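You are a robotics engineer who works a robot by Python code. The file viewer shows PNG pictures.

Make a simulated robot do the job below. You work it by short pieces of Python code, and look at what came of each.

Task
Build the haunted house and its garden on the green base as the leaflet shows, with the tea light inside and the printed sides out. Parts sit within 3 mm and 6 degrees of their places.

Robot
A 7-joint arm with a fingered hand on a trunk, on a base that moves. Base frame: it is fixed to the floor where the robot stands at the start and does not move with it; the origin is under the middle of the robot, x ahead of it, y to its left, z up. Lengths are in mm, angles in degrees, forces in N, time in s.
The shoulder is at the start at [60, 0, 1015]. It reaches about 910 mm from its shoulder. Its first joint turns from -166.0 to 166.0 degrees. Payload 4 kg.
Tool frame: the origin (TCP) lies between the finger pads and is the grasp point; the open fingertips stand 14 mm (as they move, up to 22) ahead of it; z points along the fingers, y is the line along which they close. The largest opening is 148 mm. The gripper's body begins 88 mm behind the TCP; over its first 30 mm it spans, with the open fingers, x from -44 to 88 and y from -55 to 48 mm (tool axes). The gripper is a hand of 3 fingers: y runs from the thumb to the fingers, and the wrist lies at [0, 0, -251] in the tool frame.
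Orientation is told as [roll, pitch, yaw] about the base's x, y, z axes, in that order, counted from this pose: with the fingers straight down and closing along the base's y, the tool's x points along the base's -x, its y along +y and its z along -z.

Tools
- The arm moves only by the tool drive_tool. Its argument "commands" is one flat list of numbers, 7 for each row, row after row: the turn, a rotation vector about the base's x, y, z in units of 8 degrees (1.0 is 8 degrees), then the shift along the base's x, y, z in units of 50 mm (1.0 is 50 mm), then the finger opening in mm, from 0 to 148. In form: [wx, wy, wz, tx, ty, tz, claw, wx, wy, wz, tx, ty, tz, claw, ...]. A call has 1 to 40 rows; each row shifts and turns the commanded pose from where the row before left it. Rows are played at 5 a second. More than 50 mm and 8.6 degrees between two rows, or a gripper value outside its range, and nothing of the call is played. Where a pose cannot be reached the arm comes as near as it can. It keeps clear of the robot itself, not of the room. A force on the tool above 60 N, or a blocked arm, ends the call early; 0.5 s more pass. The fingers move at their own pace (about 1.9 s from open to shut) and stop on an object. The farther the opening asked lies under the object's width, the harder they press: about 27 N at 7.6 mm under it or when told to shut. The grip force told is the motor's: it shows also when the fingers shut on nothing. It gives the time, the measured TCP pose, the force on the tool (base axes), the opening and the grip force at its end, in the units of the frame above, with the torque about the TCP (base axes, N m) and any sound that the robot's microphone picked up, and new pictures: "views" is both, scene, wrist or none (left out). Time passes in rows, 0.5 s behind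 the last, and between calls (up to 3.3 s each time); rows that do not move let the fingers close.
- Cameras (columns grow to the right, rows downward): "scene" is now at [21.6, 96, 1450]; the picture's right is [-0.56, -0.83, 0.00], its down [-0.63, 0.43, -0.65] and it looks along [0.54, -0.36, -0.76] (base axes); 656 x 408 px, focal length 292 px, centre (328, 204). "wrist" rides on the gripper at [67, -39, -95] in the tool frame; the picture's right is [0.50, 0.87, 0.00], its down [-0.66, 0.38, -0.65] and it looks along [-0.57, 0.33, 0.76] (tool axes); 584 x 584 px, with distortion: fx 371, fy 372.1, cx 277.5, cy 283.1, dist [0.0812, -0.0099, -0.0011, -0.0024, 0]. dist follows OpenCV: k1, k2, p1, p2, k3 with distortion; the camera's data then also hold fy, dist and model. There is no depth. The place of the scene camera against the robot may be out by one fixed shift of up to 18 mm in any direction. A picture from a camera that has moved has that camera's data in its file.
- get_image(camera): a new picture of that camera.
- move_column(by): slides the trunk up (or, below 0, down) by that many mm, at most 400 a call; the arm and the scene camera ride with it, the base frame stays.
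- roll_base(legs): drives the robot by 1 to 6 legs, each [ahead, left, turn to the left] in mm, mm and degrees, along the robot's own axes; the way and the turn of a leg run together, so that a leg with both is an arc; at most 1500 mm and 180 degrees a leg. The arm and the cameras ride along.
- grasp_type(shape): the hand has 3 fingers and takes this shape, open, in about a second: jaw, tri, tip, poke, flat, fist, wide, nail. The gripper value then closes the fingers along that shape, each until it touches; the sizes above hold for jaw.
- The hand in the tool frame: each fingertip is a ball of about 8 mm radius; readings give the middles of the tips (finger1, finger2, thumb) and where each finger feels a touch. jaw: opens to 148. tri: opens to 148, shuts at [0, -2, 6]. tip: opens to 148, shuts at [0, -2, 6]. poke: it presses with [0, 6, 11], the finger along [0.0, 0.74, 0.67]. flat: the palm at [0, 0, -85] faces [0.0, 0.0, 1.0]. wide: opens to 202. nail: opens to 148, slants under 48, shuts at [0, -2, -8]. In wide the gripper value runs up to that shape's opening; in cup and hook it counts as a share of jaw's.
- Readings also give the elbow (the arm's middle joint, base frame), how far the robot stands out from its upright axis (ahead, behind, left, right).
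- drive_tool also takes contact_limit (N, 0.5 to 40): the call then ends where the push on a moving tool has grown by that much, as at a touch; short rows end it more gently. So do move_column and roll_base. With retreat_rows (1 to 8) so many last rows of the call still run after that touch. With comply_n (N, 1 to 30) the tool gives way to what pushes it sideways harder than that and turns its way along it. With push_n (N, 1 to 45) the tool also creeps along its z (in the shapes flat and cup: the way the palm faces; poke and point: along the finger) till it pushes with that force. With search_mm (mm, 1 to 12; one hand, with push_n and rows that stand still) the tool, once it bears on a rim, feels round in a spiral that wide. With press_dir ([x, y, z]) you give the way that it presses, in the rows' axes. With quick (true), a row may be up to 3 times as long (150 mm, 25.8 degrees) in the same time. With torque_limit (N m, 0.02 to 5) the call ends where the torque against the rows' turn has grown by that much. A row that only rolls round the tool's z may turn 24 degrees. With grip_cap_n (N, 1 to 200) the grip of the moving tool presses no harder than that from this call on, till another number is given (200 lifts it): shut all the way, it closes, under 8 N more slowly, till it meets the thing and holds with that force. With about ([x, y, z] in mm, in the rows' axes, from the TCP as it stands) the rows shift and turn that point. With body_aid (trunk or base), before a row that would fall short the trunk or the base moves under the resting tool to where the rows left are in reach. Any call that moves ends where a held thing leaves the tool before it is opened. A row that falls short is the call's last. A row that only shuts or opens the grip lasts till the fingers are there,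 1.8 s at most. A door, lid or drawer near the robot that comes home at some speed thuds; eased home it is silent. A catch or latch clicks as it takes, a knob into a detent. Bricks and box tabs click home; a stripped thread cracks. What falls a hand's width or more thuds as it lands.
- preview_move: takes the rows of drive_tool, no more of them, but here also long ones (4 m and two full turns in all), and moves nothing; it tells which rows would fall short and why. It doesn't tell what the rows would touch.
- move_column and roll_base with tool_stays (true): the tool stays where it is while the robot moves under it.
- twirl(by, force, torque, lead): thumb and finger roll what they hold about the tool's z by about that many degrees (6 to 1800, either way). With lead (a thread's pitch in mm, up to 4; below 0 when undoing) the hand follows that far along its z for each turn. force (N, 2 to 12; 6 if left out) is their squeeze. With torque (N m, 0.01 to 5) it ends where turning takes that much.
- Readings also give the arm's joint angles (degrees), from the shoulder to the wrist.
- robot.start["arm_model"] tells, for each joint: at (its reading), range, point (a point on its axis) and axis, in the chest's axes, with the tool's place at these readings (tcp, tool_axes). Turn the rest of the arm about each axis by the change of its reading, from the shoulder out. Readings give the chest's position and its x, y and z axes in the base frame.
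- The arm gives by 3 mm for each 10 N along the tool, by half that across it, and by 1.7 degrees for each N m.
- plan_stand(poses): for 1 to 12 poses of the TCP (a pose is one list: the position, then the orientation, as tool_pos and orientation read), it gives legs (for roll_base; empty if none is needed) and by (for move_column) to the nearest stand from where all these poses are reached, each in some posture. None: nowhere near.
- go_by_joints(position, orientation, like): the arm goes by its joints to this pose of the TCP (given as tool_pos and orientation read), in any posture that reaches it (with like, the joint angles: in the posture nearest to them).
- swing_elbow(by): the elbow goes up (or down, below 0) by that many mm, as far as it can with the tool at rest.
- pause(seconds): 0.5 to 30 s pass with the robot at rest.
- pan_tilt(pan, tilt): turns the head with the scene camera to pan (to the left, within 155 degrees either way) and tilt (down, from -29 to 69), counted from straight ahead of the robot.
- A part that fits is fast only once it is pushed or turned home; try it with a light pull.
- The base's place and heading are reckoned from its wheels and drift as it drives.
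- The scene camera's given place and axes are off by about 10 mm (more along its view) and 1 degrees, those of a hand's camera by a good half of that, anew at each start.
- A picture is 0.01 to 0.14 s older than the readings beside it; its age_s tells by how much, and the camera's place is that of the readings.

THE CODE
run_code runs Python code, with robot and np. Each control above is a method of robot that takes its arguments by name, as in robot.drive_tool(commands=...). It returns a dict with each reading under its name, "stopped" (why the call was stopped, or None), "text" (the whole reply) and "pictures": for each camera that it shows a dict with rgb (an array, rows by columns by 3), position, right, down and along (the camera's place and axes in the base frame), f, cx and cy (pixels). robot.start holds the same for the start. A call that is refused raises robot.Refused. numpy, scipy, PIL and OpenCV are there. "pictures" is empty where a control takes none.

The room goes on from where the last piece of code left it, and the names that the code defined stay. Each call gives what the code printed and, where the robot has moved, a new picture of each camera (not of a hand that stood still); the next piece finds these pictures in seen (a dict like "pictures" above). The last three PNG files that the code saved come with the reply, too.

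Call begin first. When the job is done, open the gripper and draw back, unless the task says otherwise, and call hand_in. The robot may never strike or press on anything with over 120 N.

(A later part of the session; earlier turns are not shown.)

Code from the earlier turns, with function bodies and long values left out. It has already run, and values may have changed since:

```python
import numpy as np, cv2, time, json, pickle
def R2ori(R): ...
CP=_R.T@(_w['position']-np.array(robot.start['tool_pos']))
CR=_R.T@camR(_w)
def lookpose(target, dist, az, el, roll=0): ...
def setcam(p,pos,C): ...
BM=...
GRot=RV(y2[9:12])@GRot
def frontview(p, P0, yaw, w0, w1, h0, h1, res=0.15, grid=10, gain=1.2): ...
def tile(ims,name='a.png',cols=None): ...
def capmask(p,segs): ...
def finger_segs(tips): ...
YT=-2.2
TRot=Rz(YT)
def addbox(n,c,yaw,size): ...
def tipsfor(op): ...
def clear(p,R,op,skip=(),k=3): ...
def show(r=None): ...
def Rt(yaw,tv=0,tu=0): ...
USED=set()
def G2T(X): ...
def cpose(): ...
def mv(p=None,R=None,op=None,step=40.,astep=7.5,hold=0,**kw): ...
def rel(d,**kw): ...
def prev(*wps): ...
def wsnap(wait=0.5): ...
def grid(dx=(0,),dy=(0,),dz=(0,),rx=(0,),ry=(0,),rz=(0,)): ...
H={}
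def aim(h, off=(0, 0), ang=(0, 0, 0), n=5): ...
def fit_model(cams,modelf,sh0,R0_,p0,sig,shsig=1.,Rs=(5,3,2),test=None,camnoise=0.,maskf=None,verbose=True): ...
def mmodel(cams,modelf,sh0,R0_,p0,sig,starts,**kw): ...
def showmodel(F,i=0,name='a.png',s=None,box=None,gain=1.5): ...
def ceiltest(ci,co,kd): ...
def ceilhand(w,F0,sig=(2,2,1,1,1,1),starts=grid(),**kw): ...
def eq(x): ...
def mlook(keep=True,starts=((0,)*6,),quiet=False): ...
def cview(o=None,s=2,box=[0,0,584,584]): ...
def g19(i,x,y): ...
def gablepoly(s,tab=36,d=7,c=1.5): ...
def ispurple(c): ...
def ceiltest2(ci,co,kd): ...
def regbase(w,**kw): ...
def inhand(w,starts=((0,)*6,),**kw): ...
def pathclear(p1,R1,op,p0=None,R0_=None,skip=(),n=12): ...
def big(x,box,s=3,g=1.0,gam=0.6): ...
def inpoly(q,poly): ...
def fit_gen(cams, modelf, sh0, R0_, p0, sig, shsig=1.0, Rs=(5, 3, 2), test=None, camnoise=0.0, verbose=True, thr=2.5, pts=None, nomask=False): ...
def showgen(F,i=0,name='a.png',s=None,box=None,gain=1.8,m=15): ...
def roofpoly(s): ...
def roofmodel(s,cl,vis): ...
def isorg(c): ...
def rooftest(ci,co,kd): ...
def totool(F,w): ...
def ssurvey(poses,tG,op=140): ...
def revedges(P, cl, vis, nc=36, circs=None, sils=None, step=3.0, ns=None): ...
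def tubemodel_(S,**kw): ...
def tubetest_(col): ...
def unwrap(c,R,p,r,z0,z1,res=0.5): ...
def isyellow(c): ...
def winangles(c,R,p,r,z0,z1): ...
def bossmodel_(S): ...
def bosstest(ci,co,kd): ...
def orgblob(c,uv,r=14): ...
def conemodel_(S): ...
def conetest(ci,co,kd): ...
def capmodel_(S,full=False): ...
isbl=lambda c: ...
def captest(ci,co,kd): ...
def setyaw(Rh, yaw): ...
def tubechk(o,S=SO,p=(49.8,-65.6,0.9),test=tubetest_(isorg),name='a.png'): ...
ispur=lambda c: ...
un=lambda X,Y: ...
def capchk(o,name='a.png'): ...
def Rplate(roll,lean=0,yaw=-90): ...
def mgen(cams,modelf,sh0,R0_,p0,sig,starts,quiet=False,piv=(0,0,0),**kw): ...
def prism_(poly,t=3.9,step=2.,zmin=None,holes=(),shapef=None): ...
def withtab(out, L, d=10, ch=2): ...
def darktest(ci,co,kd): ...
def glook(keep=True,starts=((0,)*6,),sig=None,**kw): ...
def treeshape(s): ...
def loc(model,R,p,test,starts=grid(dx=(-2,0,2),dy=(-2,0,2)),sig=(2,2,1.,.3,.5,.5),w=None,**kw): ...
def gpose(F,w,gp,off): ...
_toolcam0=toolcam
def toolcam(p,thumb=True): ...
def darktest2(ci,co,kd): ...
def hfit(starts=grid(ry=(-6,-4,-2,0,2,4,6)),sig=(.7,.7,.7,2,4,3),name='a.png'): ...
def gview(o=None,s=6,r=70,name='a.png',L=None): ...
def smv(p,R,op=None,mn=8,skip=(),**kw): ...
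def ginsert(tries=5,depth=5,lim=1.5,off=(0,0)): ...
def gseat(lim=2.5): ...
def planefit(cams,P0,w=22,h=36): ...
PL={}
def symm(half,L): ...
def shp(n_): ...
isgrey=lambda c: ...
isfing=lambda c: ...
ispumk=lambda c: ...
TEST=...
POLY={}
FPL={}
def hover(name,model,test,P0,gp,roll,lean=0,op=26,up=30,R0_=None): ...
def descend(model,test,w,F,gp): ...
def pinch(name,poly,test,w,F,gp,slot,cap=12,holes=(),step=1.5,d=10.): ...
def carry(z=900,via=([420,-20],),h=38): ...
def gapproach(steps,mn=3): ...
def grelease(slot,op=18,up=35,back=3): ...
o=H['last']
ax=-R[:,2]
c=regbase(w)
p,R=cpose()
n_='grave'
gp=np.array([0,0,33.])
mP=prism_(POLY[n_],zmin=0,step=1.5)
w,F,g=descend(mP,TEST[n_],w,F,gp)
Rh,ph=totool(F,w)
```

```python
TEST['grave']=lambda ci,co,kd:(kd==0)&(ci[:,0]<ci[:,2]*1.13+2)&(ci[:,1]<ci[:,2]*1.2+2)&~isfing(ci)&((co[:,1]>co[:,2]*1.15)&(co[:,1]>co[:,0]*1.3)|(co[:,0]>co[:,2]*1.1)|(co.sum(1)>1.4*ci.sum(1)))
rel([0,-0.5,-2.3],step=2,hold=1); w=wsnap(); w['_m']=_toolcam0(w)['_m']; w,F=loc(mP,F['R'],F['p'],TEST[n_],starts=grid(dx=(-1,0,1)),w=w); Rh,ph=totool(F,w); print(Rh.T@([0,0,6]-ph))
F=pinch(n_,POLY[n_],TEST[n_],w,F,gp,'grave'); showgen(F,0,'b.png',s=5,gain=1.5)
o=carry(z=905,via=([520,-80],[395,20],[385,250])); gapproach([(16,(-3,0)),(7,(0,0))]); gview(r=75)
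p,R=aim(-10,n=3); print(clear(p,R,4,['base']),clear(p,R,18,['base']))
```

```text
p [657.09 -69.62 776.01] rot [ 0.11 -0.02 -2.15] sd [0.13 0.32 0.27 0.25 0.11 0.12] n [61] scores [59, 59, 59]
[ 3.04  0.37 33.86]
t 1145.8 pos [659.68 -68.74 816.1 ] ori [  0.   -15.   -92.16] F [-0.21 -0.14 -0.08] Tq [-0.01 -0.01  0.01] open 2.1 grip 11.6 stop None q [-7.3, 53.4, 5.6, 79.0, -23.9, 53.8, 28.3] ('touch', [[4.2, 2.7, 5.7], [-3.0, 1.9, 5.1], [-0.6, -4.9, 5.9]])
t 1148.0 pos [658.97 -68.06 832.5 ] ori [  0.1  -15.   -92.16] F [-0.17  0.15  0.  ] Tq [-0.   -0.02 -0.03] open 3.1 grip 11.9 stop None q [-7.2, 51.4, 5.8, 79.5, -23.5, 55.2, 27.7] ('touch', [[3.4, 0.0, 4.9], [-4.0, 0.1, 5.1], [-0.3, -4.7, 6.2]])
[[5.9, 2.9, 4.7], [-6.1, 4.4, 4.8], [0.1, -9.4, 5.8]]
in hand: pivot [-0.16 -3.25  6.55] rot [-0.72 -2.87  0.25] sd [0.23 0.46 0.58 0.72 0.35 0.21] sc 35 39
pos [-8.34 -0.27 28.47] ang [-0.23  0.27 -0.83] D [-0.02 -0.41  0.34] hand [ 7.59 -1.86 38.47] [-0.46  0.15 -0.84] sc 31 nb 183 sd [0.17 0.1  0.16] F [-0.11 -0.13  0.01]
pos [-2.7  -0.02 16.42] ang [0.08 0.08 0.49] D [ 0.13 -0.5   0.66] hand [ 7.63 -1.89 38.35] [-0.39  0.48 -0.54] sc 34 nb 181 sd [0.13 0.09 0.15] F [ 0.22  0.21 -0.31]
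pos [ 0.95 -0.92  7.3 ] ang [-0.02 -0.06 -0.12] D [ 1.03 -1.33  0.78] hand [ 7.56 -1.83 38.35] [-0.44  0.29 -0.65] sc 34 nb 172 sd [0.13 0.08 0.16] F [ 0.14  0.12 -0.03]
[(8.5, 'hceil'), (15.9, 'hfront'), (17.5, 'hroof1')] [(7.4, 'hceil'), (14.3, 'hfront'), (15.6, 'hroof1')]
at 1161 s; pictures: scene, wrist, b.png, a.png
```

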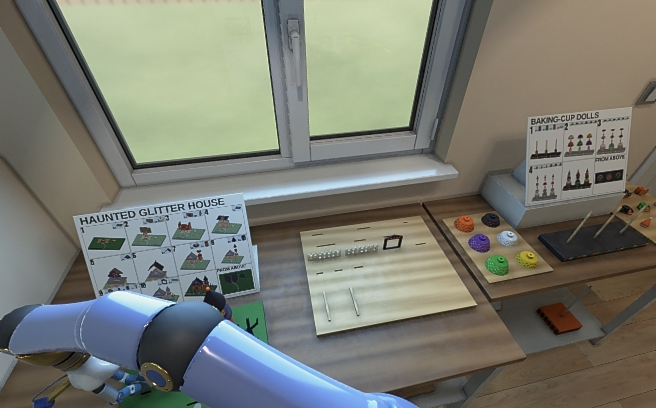

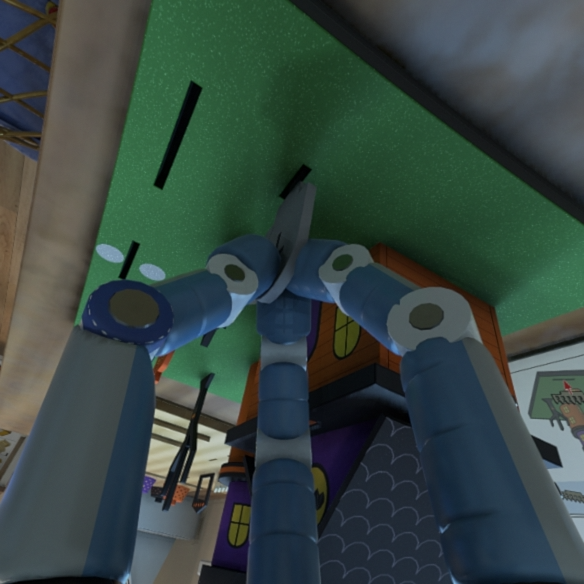

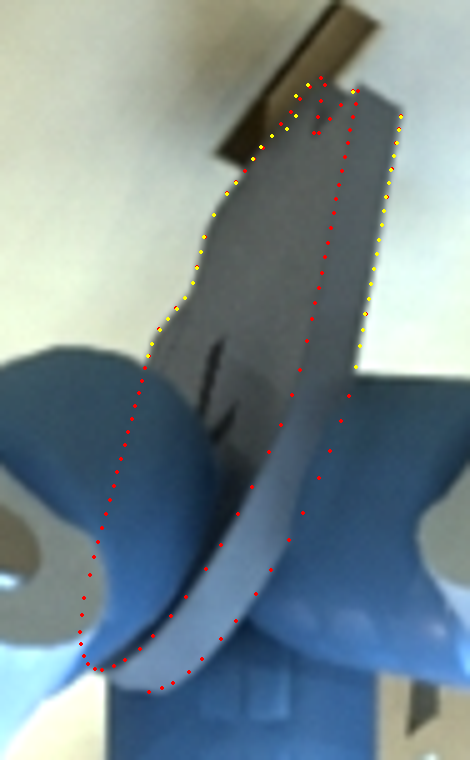

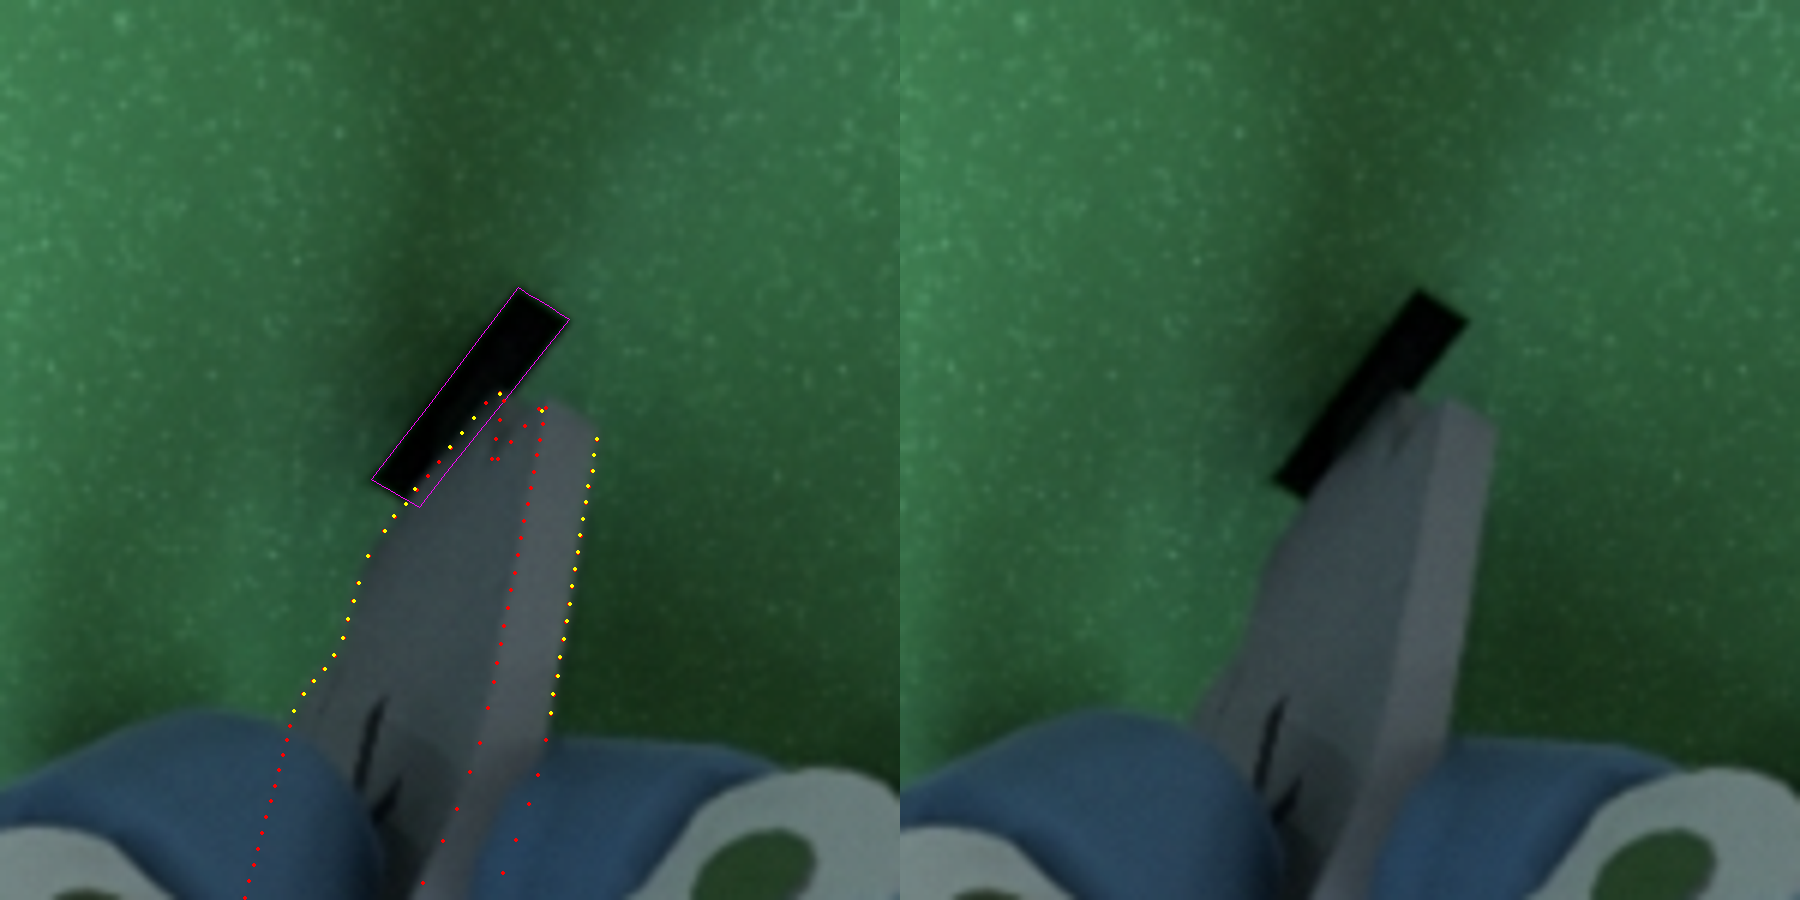

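```python
def ginsert(tries=5,depth=5,lim=2,off=(0,0)):
    st=grid(ry=(-1.5,0,1.5))
    for k in range(tries):
        H.pop('zmin',None); mv(*aim(2.8,off,n=4),step=3,astep=2,hold=1); o=glook(starts=st)
        p,R=aim(-depth,off,n=4); p0=cpose()[0]; mv([p[0],p[1],p0[2]],step=3)
        r=mv(p,step=1,contact_limit=lim); H['zmin']=0; o=glook(keep=False,starts=st)
        if -2.6<=o['tab'][2]<-0.7: rel([0,0,-4],step=1,contact_limit=lim); o=glook(keep=False,starts=st)
        if o['tab'][2]<-2.6: print('IN at try',k+1); return True
        print('blocked'); rel([0,0,3],step=2)
    return False
ok=ginsert(tries=4)
if ok: print('seated',gseat())
gview(r=75)
```

```text
pos [-0.1  -0.28  1.48] ang [-0.08 -0.01 -0.01] D [ 0.25 -1.02 -0.75] hand [ 7.59 -1.86 38.31] [-0.45  0.36 -0.56] sc 36 nb 152 sd [0.13 0.07 0.2 ] F [0.5  0.07 0.14]
pos [-0.06  0.21 -5.53] ang [-0.08  1.24 -0.02] D [ 1.15 -0.59 -0.29] hand [ 7.66 -2.5  38.31] [-0.43  1.59 -0.57] sc 22 nb 130 sd [0.13 0.07 0.2 ] F [-0.29 -0.03  0.05]
IN at try 1
pos [ -0.03   0.05 -10.02] ang [-0.06  0.44 -0.35] D [ 0.74 -0.74 -0.16] hand [ 7.65 -2.22 38.34] [-0.42  0.83 -0.89] sc 23 nb 128 sd [0.12 0.06 0.19] F [ 0.28 -0.07  1.41]
seated True
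at 1168 s; pictures: scene, wrist, a.png
```

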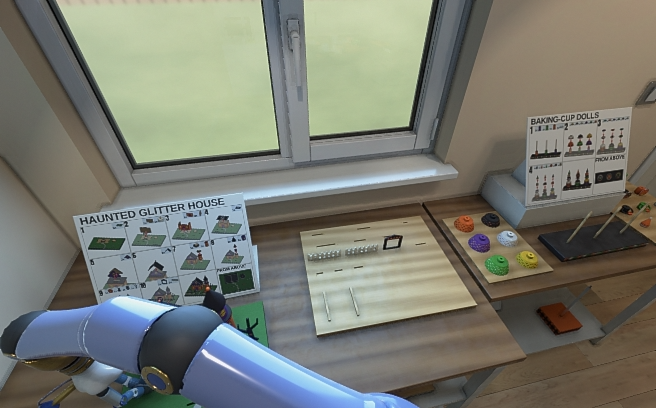

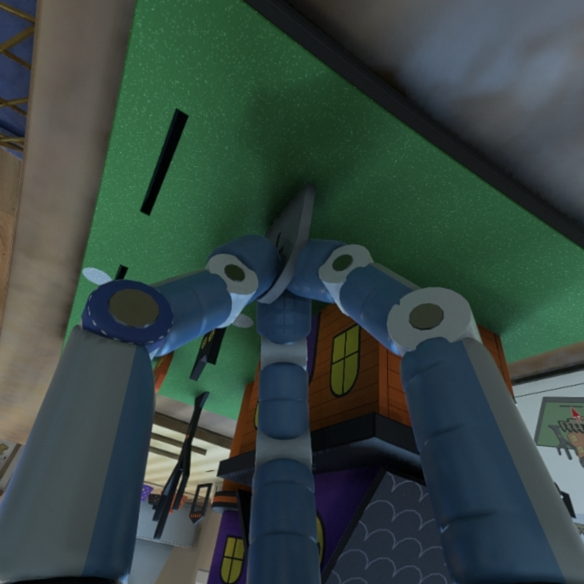

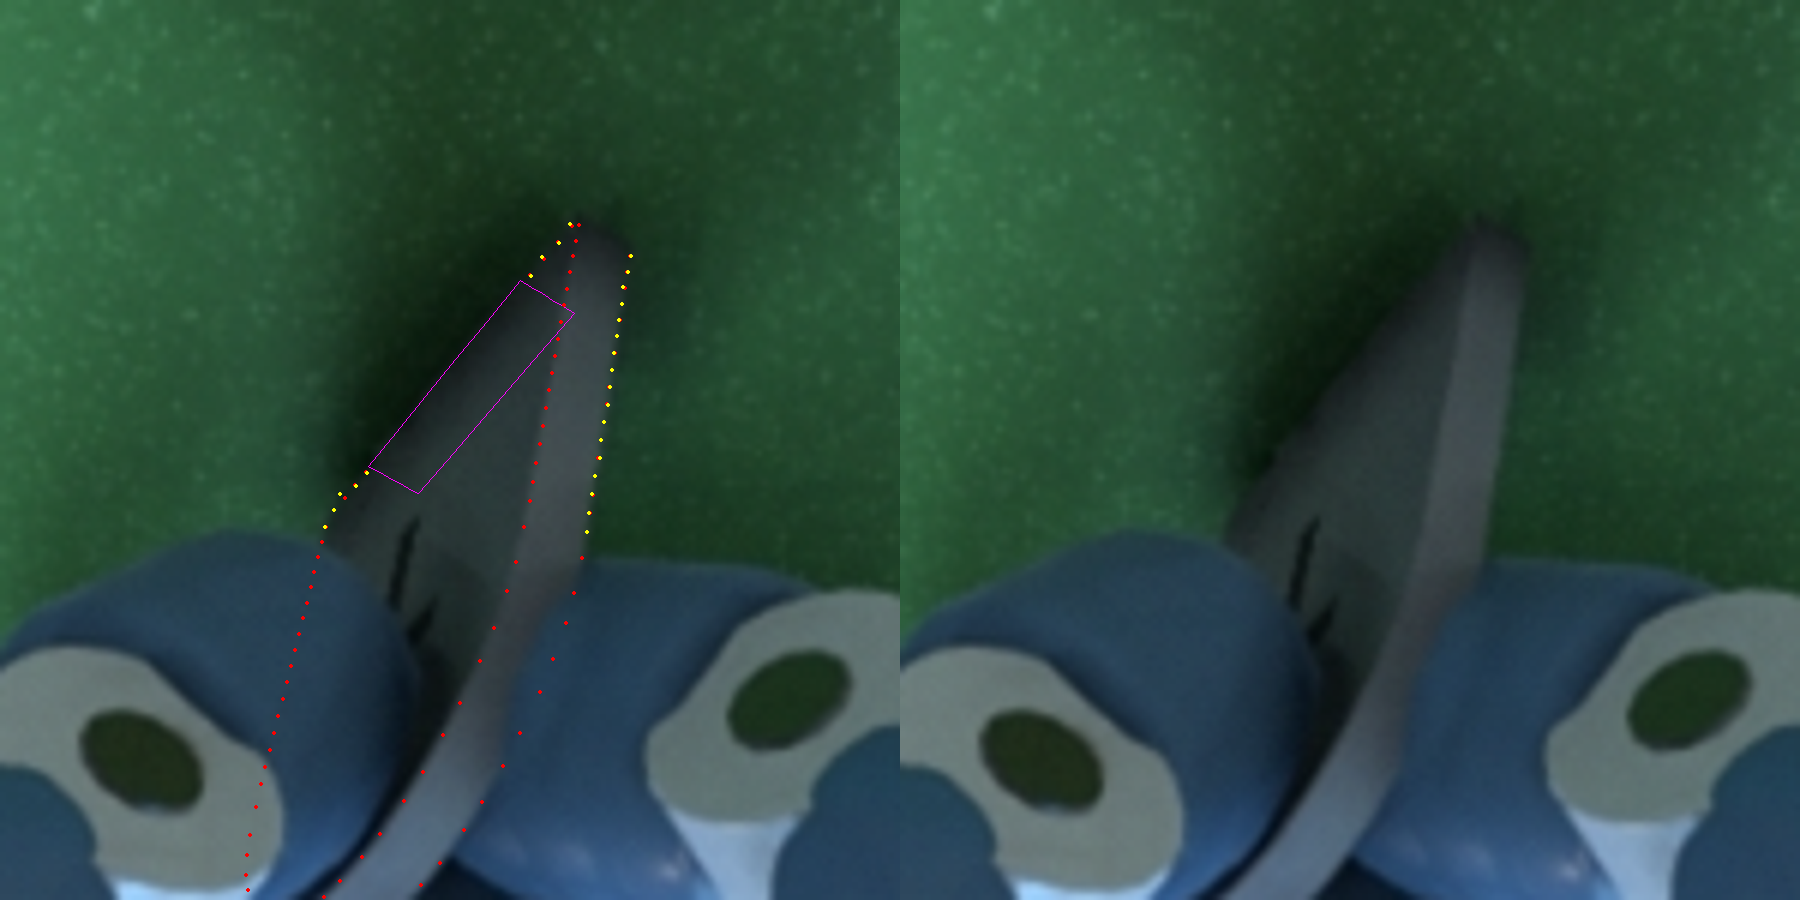

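```python
def gleave(slot,mP,test,op=18,dist=34):
    o=H['last']; p=G2T(o['c']['tp']); R=GRot@o['c']['tR']; ax=-R[:,2]; ax[0]=0 if abs(ax[0])<0.1 else ax[0]; ax=GRot@np.r_[0,(GRot.T@ax)[1:]]
    cl=[clear(p+ax*s,R,op,['base'],1)[0] for s in (0,10,20,30)]; print(cl); assert min(cl)[0]>3
    rel([0,0,0.3]); rel([0,0,0],op=op,hold=3); USED.add(slot); r=rel(ax*dist,step=6,contact_limit=2.5,hold=1); H.pop('poly')
    if r['stopped']: show()
    w=wsnap(); c=regbase(w); c['_m']=capmask(setcam(w,CP,CR),finger_segs(np.array(w['tips'])[[2]]))
    F=mgen([c],mP,[],np.eye(3),H['pt'],[1,.5,2,1,2,1],grid(dz=(0,1.5)),test=test); showgen(F,0,'b.png',s=4,gain=1.5); return F
F=gleave('grave',mP,TEST['grave']); addbox('graveG',G2T([-44,112,0]),3.22,[4,34,44])
p,R=cpose(); smv(p+[-35,0,20],R,mn=6,step=12); smv([385,200,915],Rt(-80,0),mn=15); smv([410,0,915],Rt(-50,0),mn=15); mv(op=140,hold=5); smv([540,-130,900],Rt(-30,0),mn=15)
FPp=[]
for tg,dist,az,el in [([708,-160,795],250,-22,30),([708,-160,795],250,15,32),([703,-290,805],240,-22,28),([703,-300,805],235,12,30)]:
    p,R=lookpose(np.array(tg,float),dist,az,el); print(p,prev((p,R)),clear(p,R,140))
    smv(p,R); FPp.append(wsnap())
tile([big(x,(90,190,470,370),3,gam=.7) for x in FPp[1:3]],'a.png',cols=1)
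```

```text
[(7.2, 'hceil'), (10.9, 'hceil'), (14.4, 'hroof1'), (16.8, 'hroof1')]
reg [ 1.16 -0.04  0.2   0.16 -0.    0.11] sd [0.17 0.09 0.28 0.06 0.05 0.02] n [69, 24, 0, 72] med 0.07
p [-44.05 112.5    0.71] rot [ 0.05  0.18 -0.22] sd [0.13 0.37 0.5  0.56 0.16 0.13] n [59] scores [55, 55]
[ 613.52 -119.28  855.98] every row is in reach [(49.7, 'rail2'), (51.8, 'tray'), (54.6, 'rail1')]
[ 610.16 -183.77  859.53] every row is in reach [(54.6, 'rail2'), (56.6, 'tray'), (60.5, 'fence2')]
[ 614.79 -251.81  857.66] every row is in reach [(35.2, 'gate'), (52.3, 'tray'), (57.9, 'rail2')]
[ 614.61 -316.37  858.48] every row is in reach [(29.3, 'gate'), (54.3, 'tray'), (64.1, 'fence2')]
at 1189 s; pictures: scene, wrist, b.png, a.png
```

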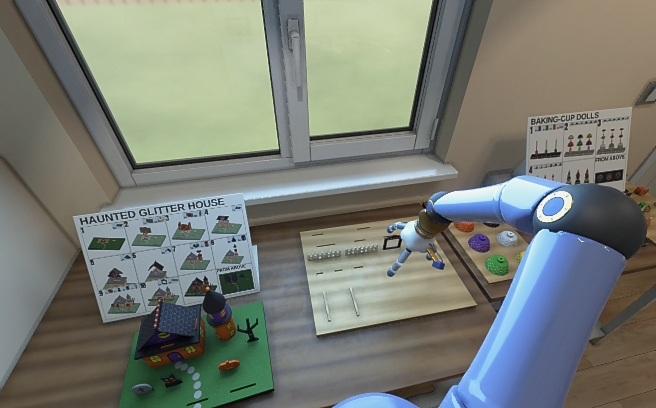

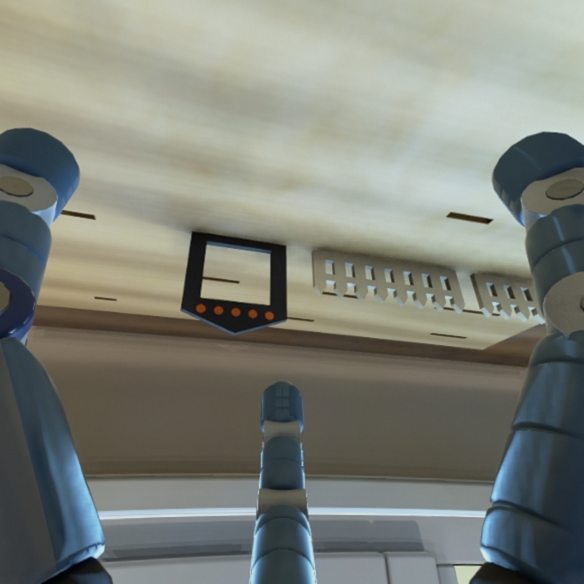

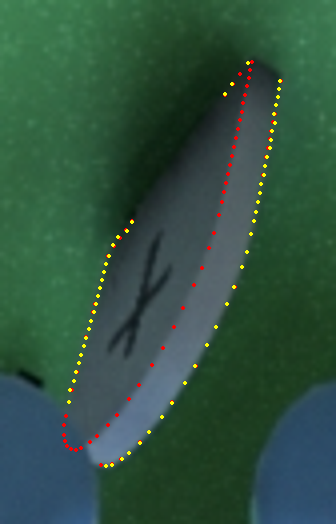

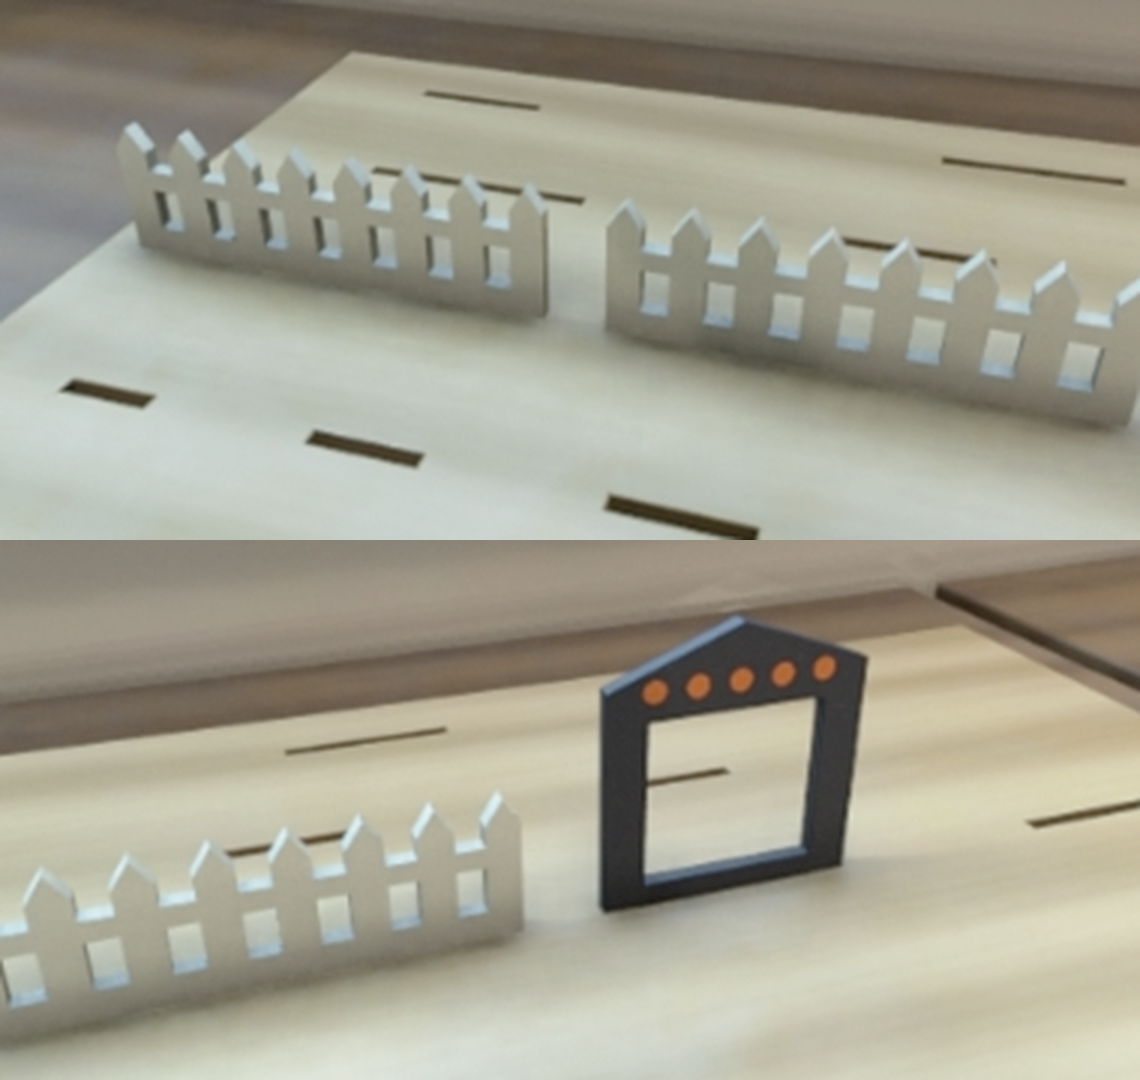

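```python
smv([640,-220,940],Rt(-60,0),mn=15); smv([700,-170,940],Rt(-150,0),mn=15)
p,R=lookpose(np.array([708,-160,795.]),230,-160,62); print(p,R2ori(R),prev((p,R)),clear(p,R,140)); smv(p,R); wb=wsnap()
big(wb,(60,170,500,400),3,gam=.7).save('b.png')
smv([690,-200,940],Rt(-140,0),mn=15); smv([660,-280,940],Rt(-90,0),mn=15)
for n_,P0,w_,cs in [('fence1',[709,-99,776.3],50,FPp[:2]),('fence2',[704.5,-222,776.3],50,FPp[1:3]),('gate',[700.5,-325,776.3],28,FPp[2:])]:
    dx=planefit(cs,np.array(P0),w_,30 if n_!='gate' else 60); PL[n_]=np.array(P0)+TRot@[dx,0,0]; print(n_,dx,PL[n_])
tile([frontview(FPp[1],PL['fence2'],YT,-60,60,-5,40,res=0.12,grid=5,gain=1.2),frontview(FPp[3],PL['gate'],YT,-40,40,-5,72,res=0.12,grid=5,gain=1.4)],'a.png')
```

```text
[ 751.58 -146.65  883.56] [ -6.54  11.72 169.  ] every row is in reach [(46.2, 'fence2'), (49.7, 'fence1'), (74.2, 'tray')]
fence1 1.0 [710.   -99.04 776.3 ]
fence2 -8.0 [ 696.51 -221.69  776.3 ]
gate 0.0 [ 700.5 -325.   776.3]
at 1199 s; pictures: scene, wrist, b.png, a.png
```

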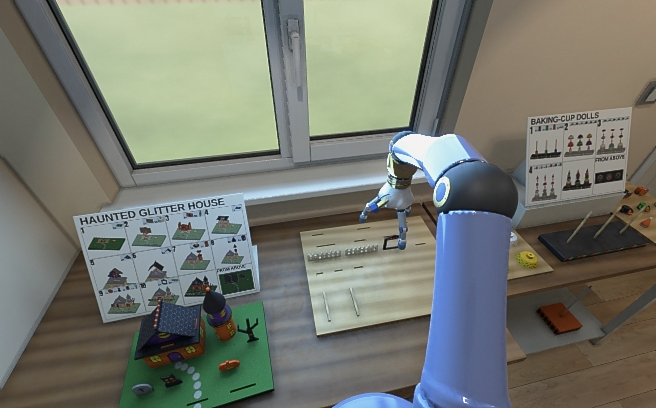

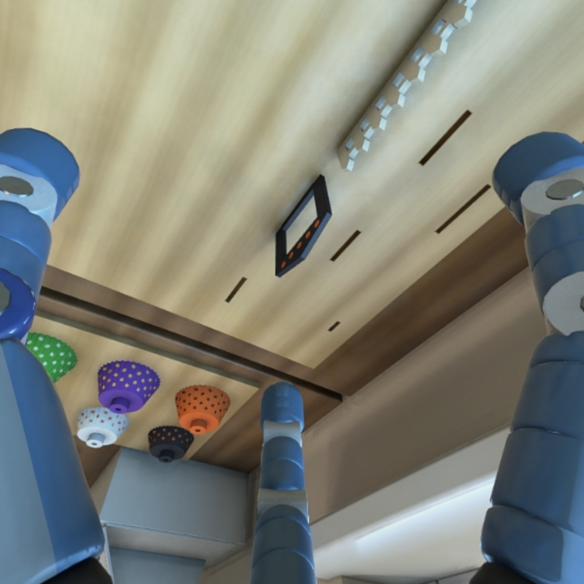

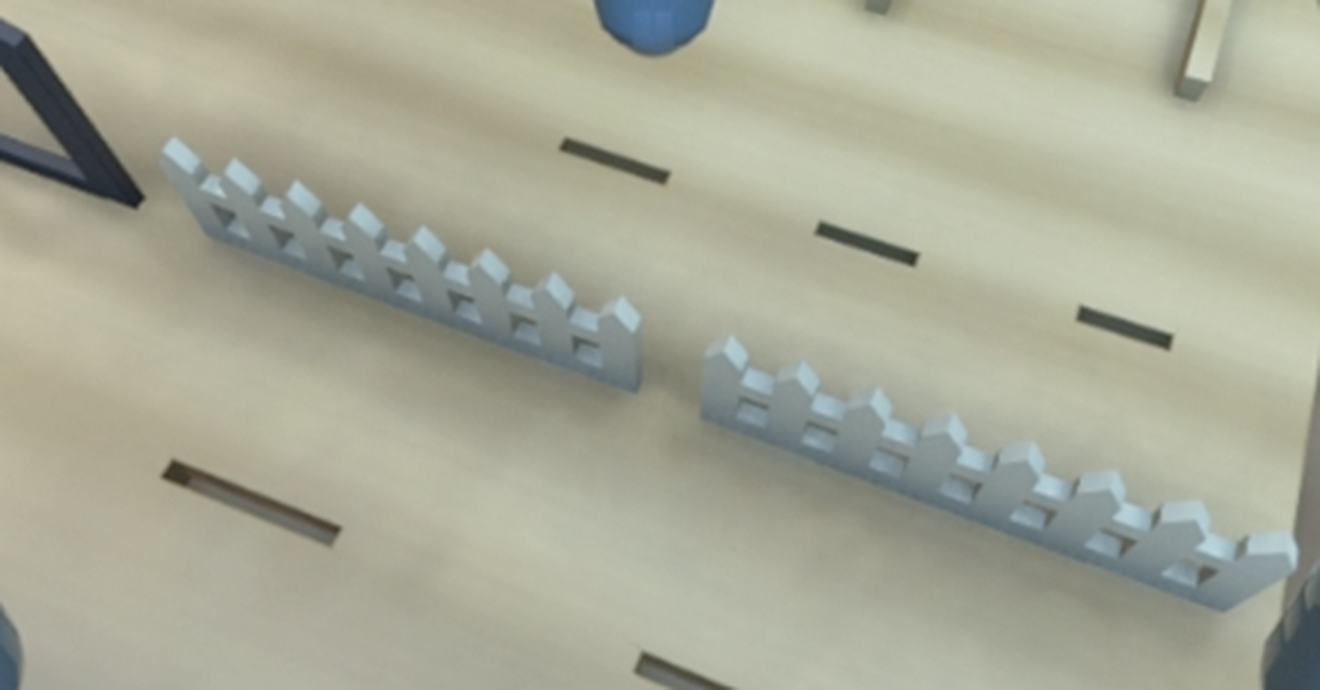

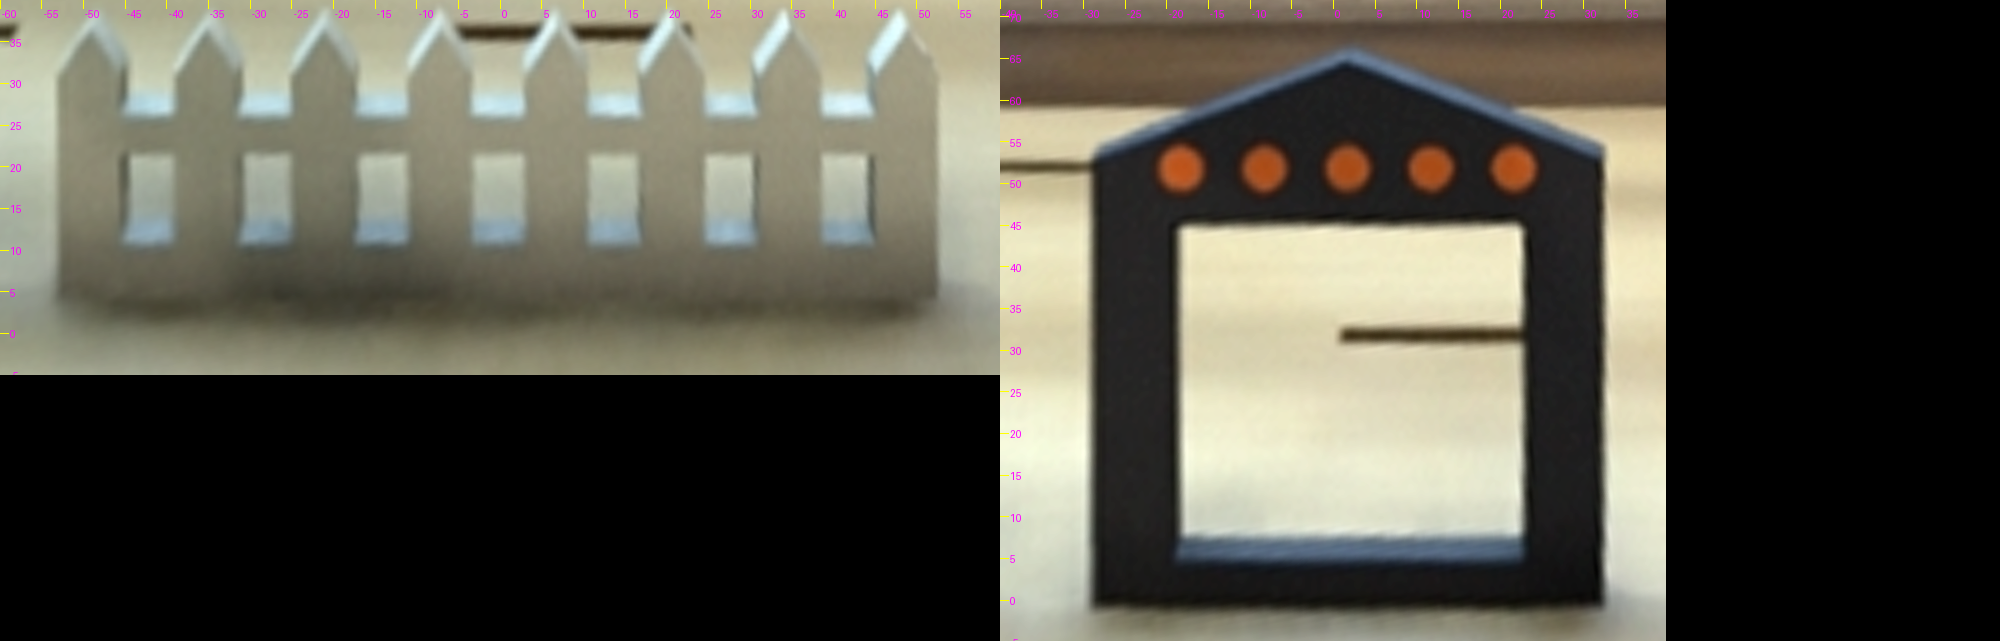

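```python
def gateshape(s):
    w,h,a,wi,z0,z1=s; return [symm([(w,0),(w,h),(0,a)],44),np.array([(-wi,z0),(wi,z0),(wi,z1),(-wi,z1)])]
def fenceshape(s):
    pit,pw,z0,z1,z2,zs,zt=s; out=[]; holes=[]
    for k in range(8):
        c=(3.5-k)*pit; out+=[(c+pw/2,0 if k==0 else z2),(c+pw/2,zs),(c,zt),(c-pw/2,zs),(c-pw/2,0 if k==7 else z2)]
        if k<7: holes.append(np.array([(c-pw/2,z0),(c-pit+pw/2,z0),(c-pit+pw/2,z1),(c-pw/2,z1)]))
    return [withtab(out,56)]+holes
s0=np.array([30.7,53.8,65.7,20.8,5.7,45.8]); g=gateshape(s0)
TEST['gate']=TEST['cat']
F=mgen(FPp[2:],prism_(g[0],holes=g[1:],zmin=0,shapef=gateshape),s0,TRot,PL['gate']+TRot@[2,-1.7,-.5],[2,2,1.5,.3,.7,.5],grid(dx=(-1,1)),shsig=1.,test=TEST['gate'],Rs=(4,2.5,2),camnoise=.4); FPL['gate']=F; SG_=F['sh']; print(SG_)
ims=[showgen(F,0,None,s=4,gain=1.3,m=8)]
s0=np.array([14.4,8,6.5,18,22.5,27.5,34]); g=fenceshape(s0); anyt=lambda ci,co,kd:~isfing(ci)&~isfing(co)&(ci.sum(1)>150)
for n_,cs,P0 in [('fence1',FPp[:2]+[wb],[711,-99,776.3]),('fence2',[FPp[1],FPp[2],wb],[706.5,-222,776.3])]:
    F=mgen(cs,prism_(g[0],holes=g[1:],zmin=0,shapef=fenceshape,step=2.5),s0,TRot,np.array(P0,float),[2,2,1.5,.3,.7,.5],grid(dx=(-2,0,2)),shsig=1.,test=anyt,Rs=(3,2,1.5),camnoise=.4,thr=2); FPL[n_]=F; print(F['sh'])
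    ims.append(showgen(F,0,None,s=4,gain=1.,m=8)); addbox(n_,F['p'],YT,[4,109,34])
tile(ims,'a.png',cols=2); addbox('gate',FPL['gate']['p'],YT,[4,62,66])
for n_,gz_,rl in [('gate',53,0),('gate',53,-15),('fenL',20.3,0),('fenL',20.3,-10),('fenR',20.3,0),('fenR',20.3,-10)]:
    R=GRot@Rplate(rl,-3.3); p=G2T([BM[n_][0],BM[n_][1],gz_])-R@[0,-3,6]
    print(n_,rl,[clear(p+[0,0,z],R,op_,['base'],2) for z,op_ in((0,4),(0,18),(15,18))])
```

```text
p [ 701.73 -327.21  775.86] rot [-0.05 -0.32 -2.18] sd [0.73 0.32 0.56 0.07 0.21 0.13] n [162, 169] scores [293, 293]
[30.63 53.7  63.61 21.01  5.82 45.92]
p [710.58 -97.2  775.65] rot [ 0.01 -0.23 -2.17] sd [0.28 0.24 0.34 0.04 0.1  0.03] n [271, 241, 250] scores [642, 511, 462]
[14.54  8.07  6.62 17.69 22.63 27.42 33.63]
p [ 706.26 -222.31  775.47] rot [ 0.04 -0.28 -2.18] sd [0.29 0.24 0.34 0.03 0.1  0.04] n [270, 273, 246] scores [652, 651, 547]
[14.52  8.15  6.78 17.85 22.81 27.47 33.67]
gate 0 [[(32.1, 'catG'), (46.5, 'pumpG')], [(28.9, 'catG'), (42.4, 'pumpG')], [(36.3, 'catG'), (50.2, 'pumpG')]]
gate -15 [[(27.1, 'catG'), (49.9, 'hfin')], [(24.3, 'catG'), (45.8, 'pumpG')], [(32.9, 'catG'), (50.7, 'hfin')]]
fenL 0 [[(14.4, 'catG'), (19.3, 'graveG')], [(12.8, 'catG'), (17.4, 'graveG')], [(19.7, 'catG'), (23.5, 'graveG')]]
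fenL -10 [[(17.5, 'catG'), (18.3, 'graveG')], [(15.6, 'catG'), (17.2, 'graveG')], [(21.6, 'graveG'), (21.8, 'catG')]]
fenR 0 [[(21.4, 'pumpG'), (48.0, 'treeG3')], [(19.3, 'pumpG'), (48.0, 'treeG3')], [(25.6, 'pumpG'), (54.3, 'treeG2')]]
fenR -10 [[(18.7, 'pumpG'), (51.8, 'treeG3')], [(16.8, 'pumpG'), (51.8, 'treeG3')], [(23.7, 'pumpG'), (58.7, 'treeG3')]]
at 1199 s; pictures: a.png
```

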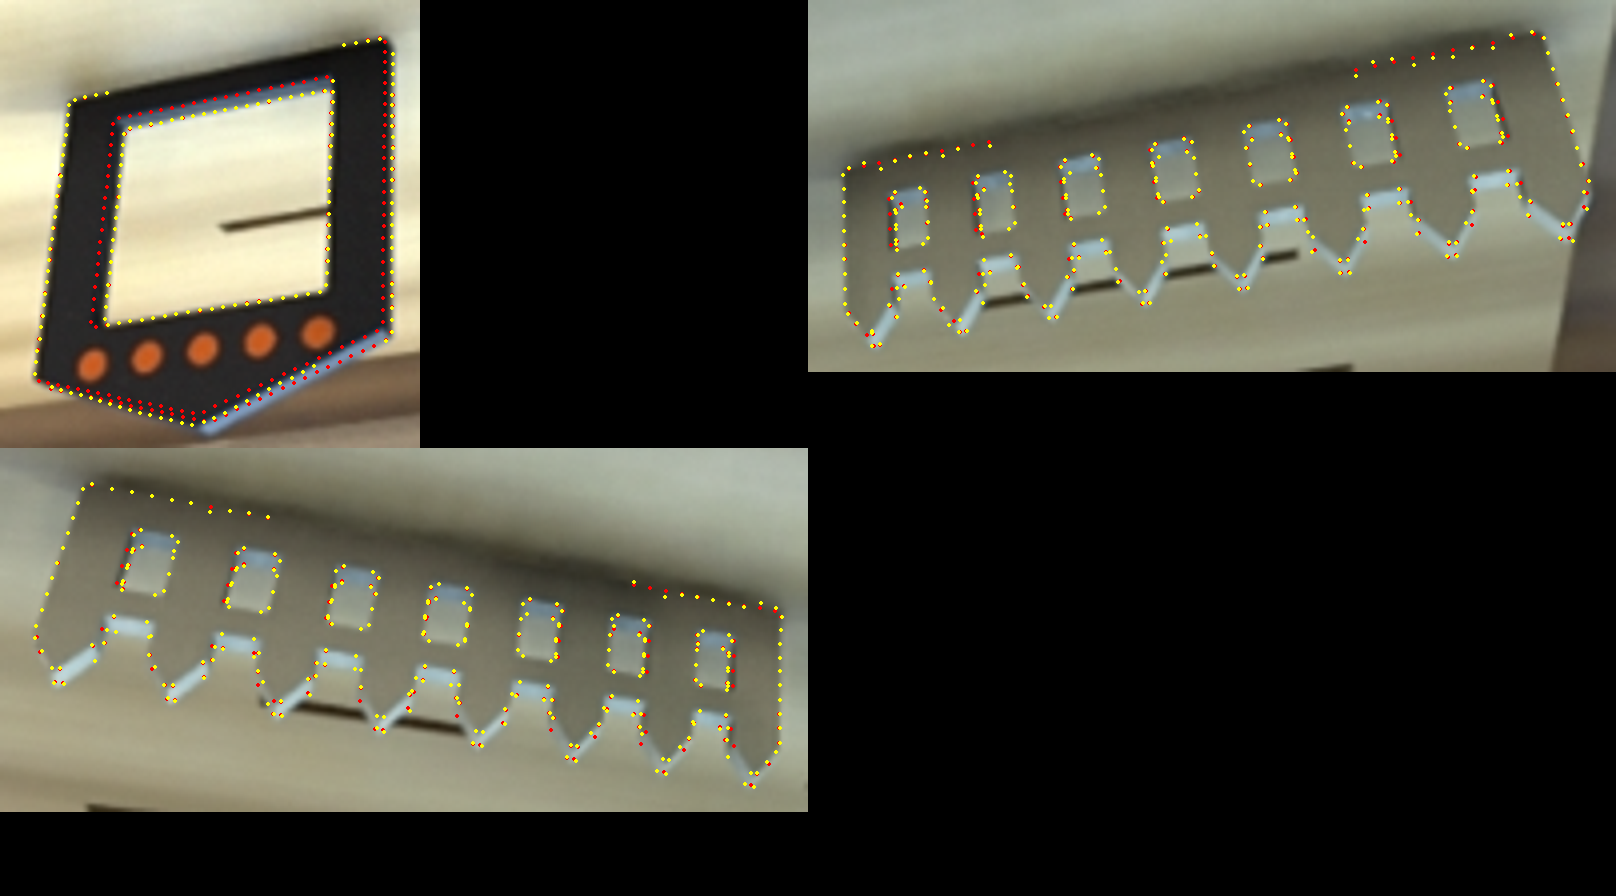

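```python
SG_=np.array([30.7,53.8,65.7,21,5.9,45.9]); g_=gateshape(SG_); SF_=np.array([14.54,8.05,6.8,17.85,22.8,27.6,33.8])
n_='gate'; gp=np.array([0,0,53.]); mP=prism_(g_[0],holes=g_[1:],zmin=0,step=2)
w,F=hover(n_,mP,TEST[n_],FPL[n_]['p'],gp,-10,up=34); showgen(F,0,'b.png',s=4,gain=1.3)
w,F,g=descend(mP,TEST[n_],w,F,gp); Rh,ph=totool(F,w); print('tips',(tipsfor(3)-ph)@Rh)
if abs(g[0]-2.7)>0.9 or abs(g[2]-53)>2.5:
    rel(TRot@(0.7*(gp+[2.7,0,0]-g)),step=2,hold=1); w=wsnap(); w['_m']=_toolcam0(w)['_m']; w,F=loc(mP,F['R'],F['p'],TEST[n_],starts=grid(dx=(-1,0,1)),w=w); Rh,ph=totool(F,w); print(Rh.T@([0,0,6]-ph))
F=pinch(n_,g_[0],TEST[n_],w,F,gp,'gate',holes=g_[1:],step=2); showgen(F,0,'a.png',s=4,gain=1.5)
```

```text
clear [(29.9, 'fence2'), (127.6, 'fence1'), (144.7, 'sill')] [(13.1, 'gate'), (52.8, 'fence2'), (144.9, 'sill')]
p [ 702.45 -327.01  775.9 ] rot [ 0.07 -0.12 -2.29] sd [0.07 0.17 0.24 0.13 0.06 0.05] n [143] scores [139, 139, 139, 139, 139]
measured-commanded [-0.48 -0.85 -0.68]
p [ 702.36 -327.27  775.85] rot [-0.07 -0.08 -2.27] sd [0.07 0.16 0.16 0.12 0.05 0.06] n [127] scores [124, 124, 124, 124, 124]
axis point in plate frame [ 2.15  0.28 52.9 ] None
tips [[ 6.88  8.4  51.48]
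 [ 6.93 -7.8  54.32]
 [-7.35  0.26 52.91]]
t 1209.7 pos [ 704.41 -325.94  834.8 ] ori [  0.1  -10.   -92.16] F [-0.23  0.03  0.12] Tq [ 0.01 -0.01 -0.01] open 3.8 grip 11.8 stop None q [21.0, 61.8, 9.5, 57.0, -20.8, 60.6, -4.4] ('touch', [None, None, [0.4, -5.4, 4.5]])
t 1211.9 pos [ 705.13 -325.32  851.4 ] ori [  0.1  -10.   -92.16] F [-0.2 -0.3  0.3] Tq [0.   0.02 0.01] open 3.6 grip 11.6 stop None q [21.0, 60.5, 9.6, 56.4, -20.4, 62.4, -4.9] ('touch', [None, None, [-0.3, -6.4, 5.4]])
[[6.3, 3.4, 5.0], [-5.5, 4.3, 4.9], [-0.1, -10.8, 6.3]]
in hand: pivot [-0.32 -3.62  5.49] rot [ 0.61 -1.68  0.84] sd [0.1  0.14 0.16 0.13 0.06 0.07] sc 116 121
at 1212 s; pictures: scene, wrist, b.png, a.png
```

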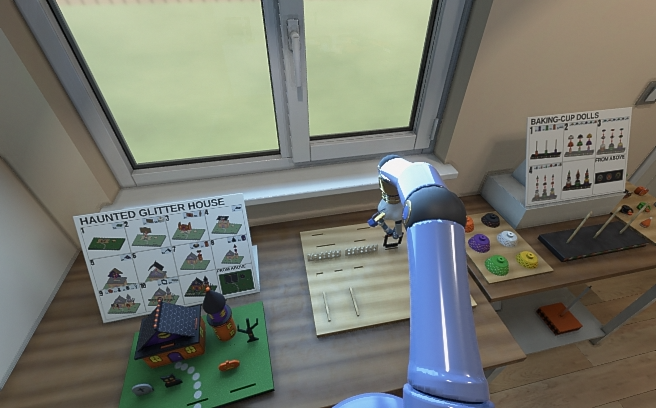

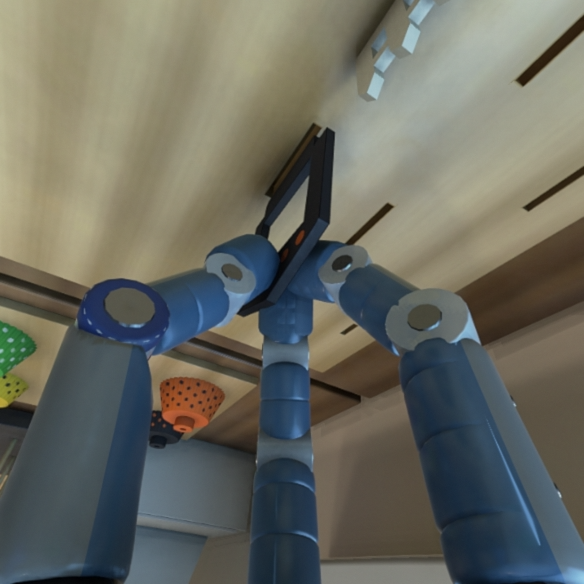

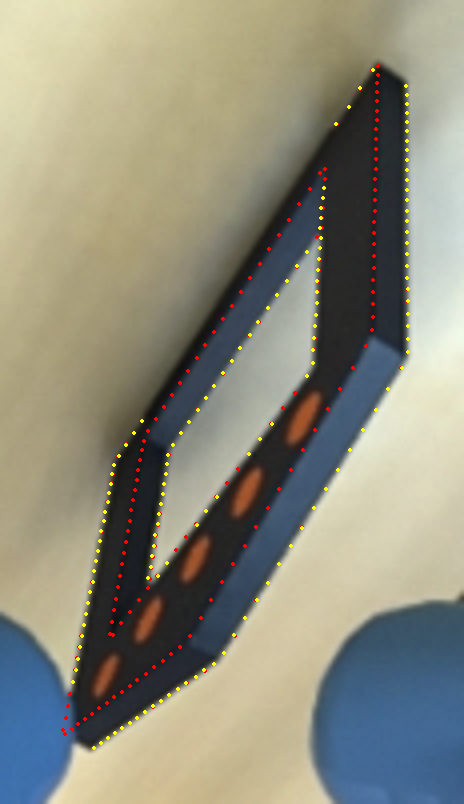

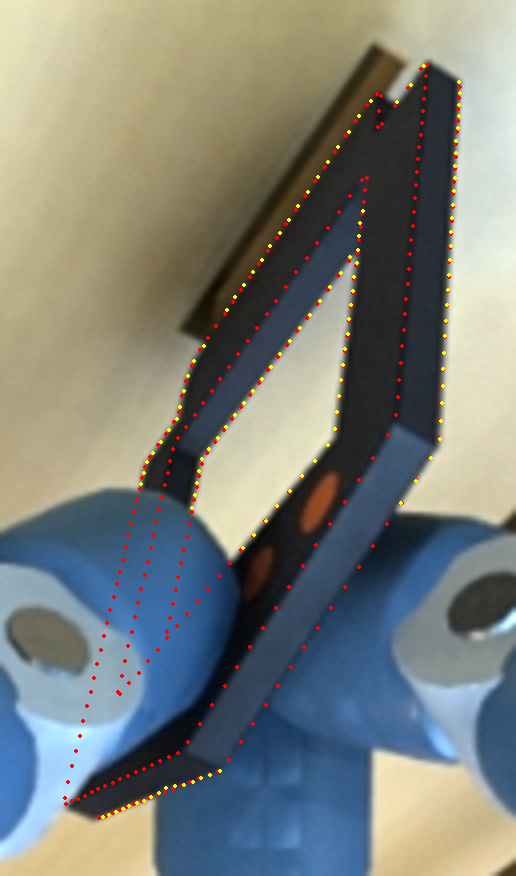

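```python
p=cpose()[0]; mv([p[0]-10,p[1],905],step=12)
o=carry(z=912,via=([560,-200],[390,30])); gapproach([(16,(-2,0)),(7,(0,0))]); gview(r=75)
```

```text
pos [-9.7   0.63 28.04] ang [0.03 0.16 0.42] D [-1.68 -0.12 -0.13] hand [ 9.38 -2.03 57.4 ] [-0.24  0.1   0.16] sc 102 nb 105 sd [0.35 0.36 0.29] F [-0.14  0.07  0.32]
pos [-0.89  0.17 15.5 ] ang [-0.09 -0.35 -0.1 ] D [-0.94  0.09 -0.69] hand [ 9.41 -2.06 57.32] [-0.26  0.07  0.14] sc 86 nb 114 sd [0.31 0.24 0.25] F [ 0.09 -0.36 -0.25]
pos [1.83 0.09 7.38] ang [-0.11 -0.14 -0.2 ] D [ 0.39  0.16 -0.09] hand [ 9.41 -2.06 57.24] [-0.29  0.05  0.13] sc 84 nb 107 sd [0.31 0.22 0.24] F [-0.02 -0.03  0.41]
at 1225 s; pictures: scene, wrist, a.png
```

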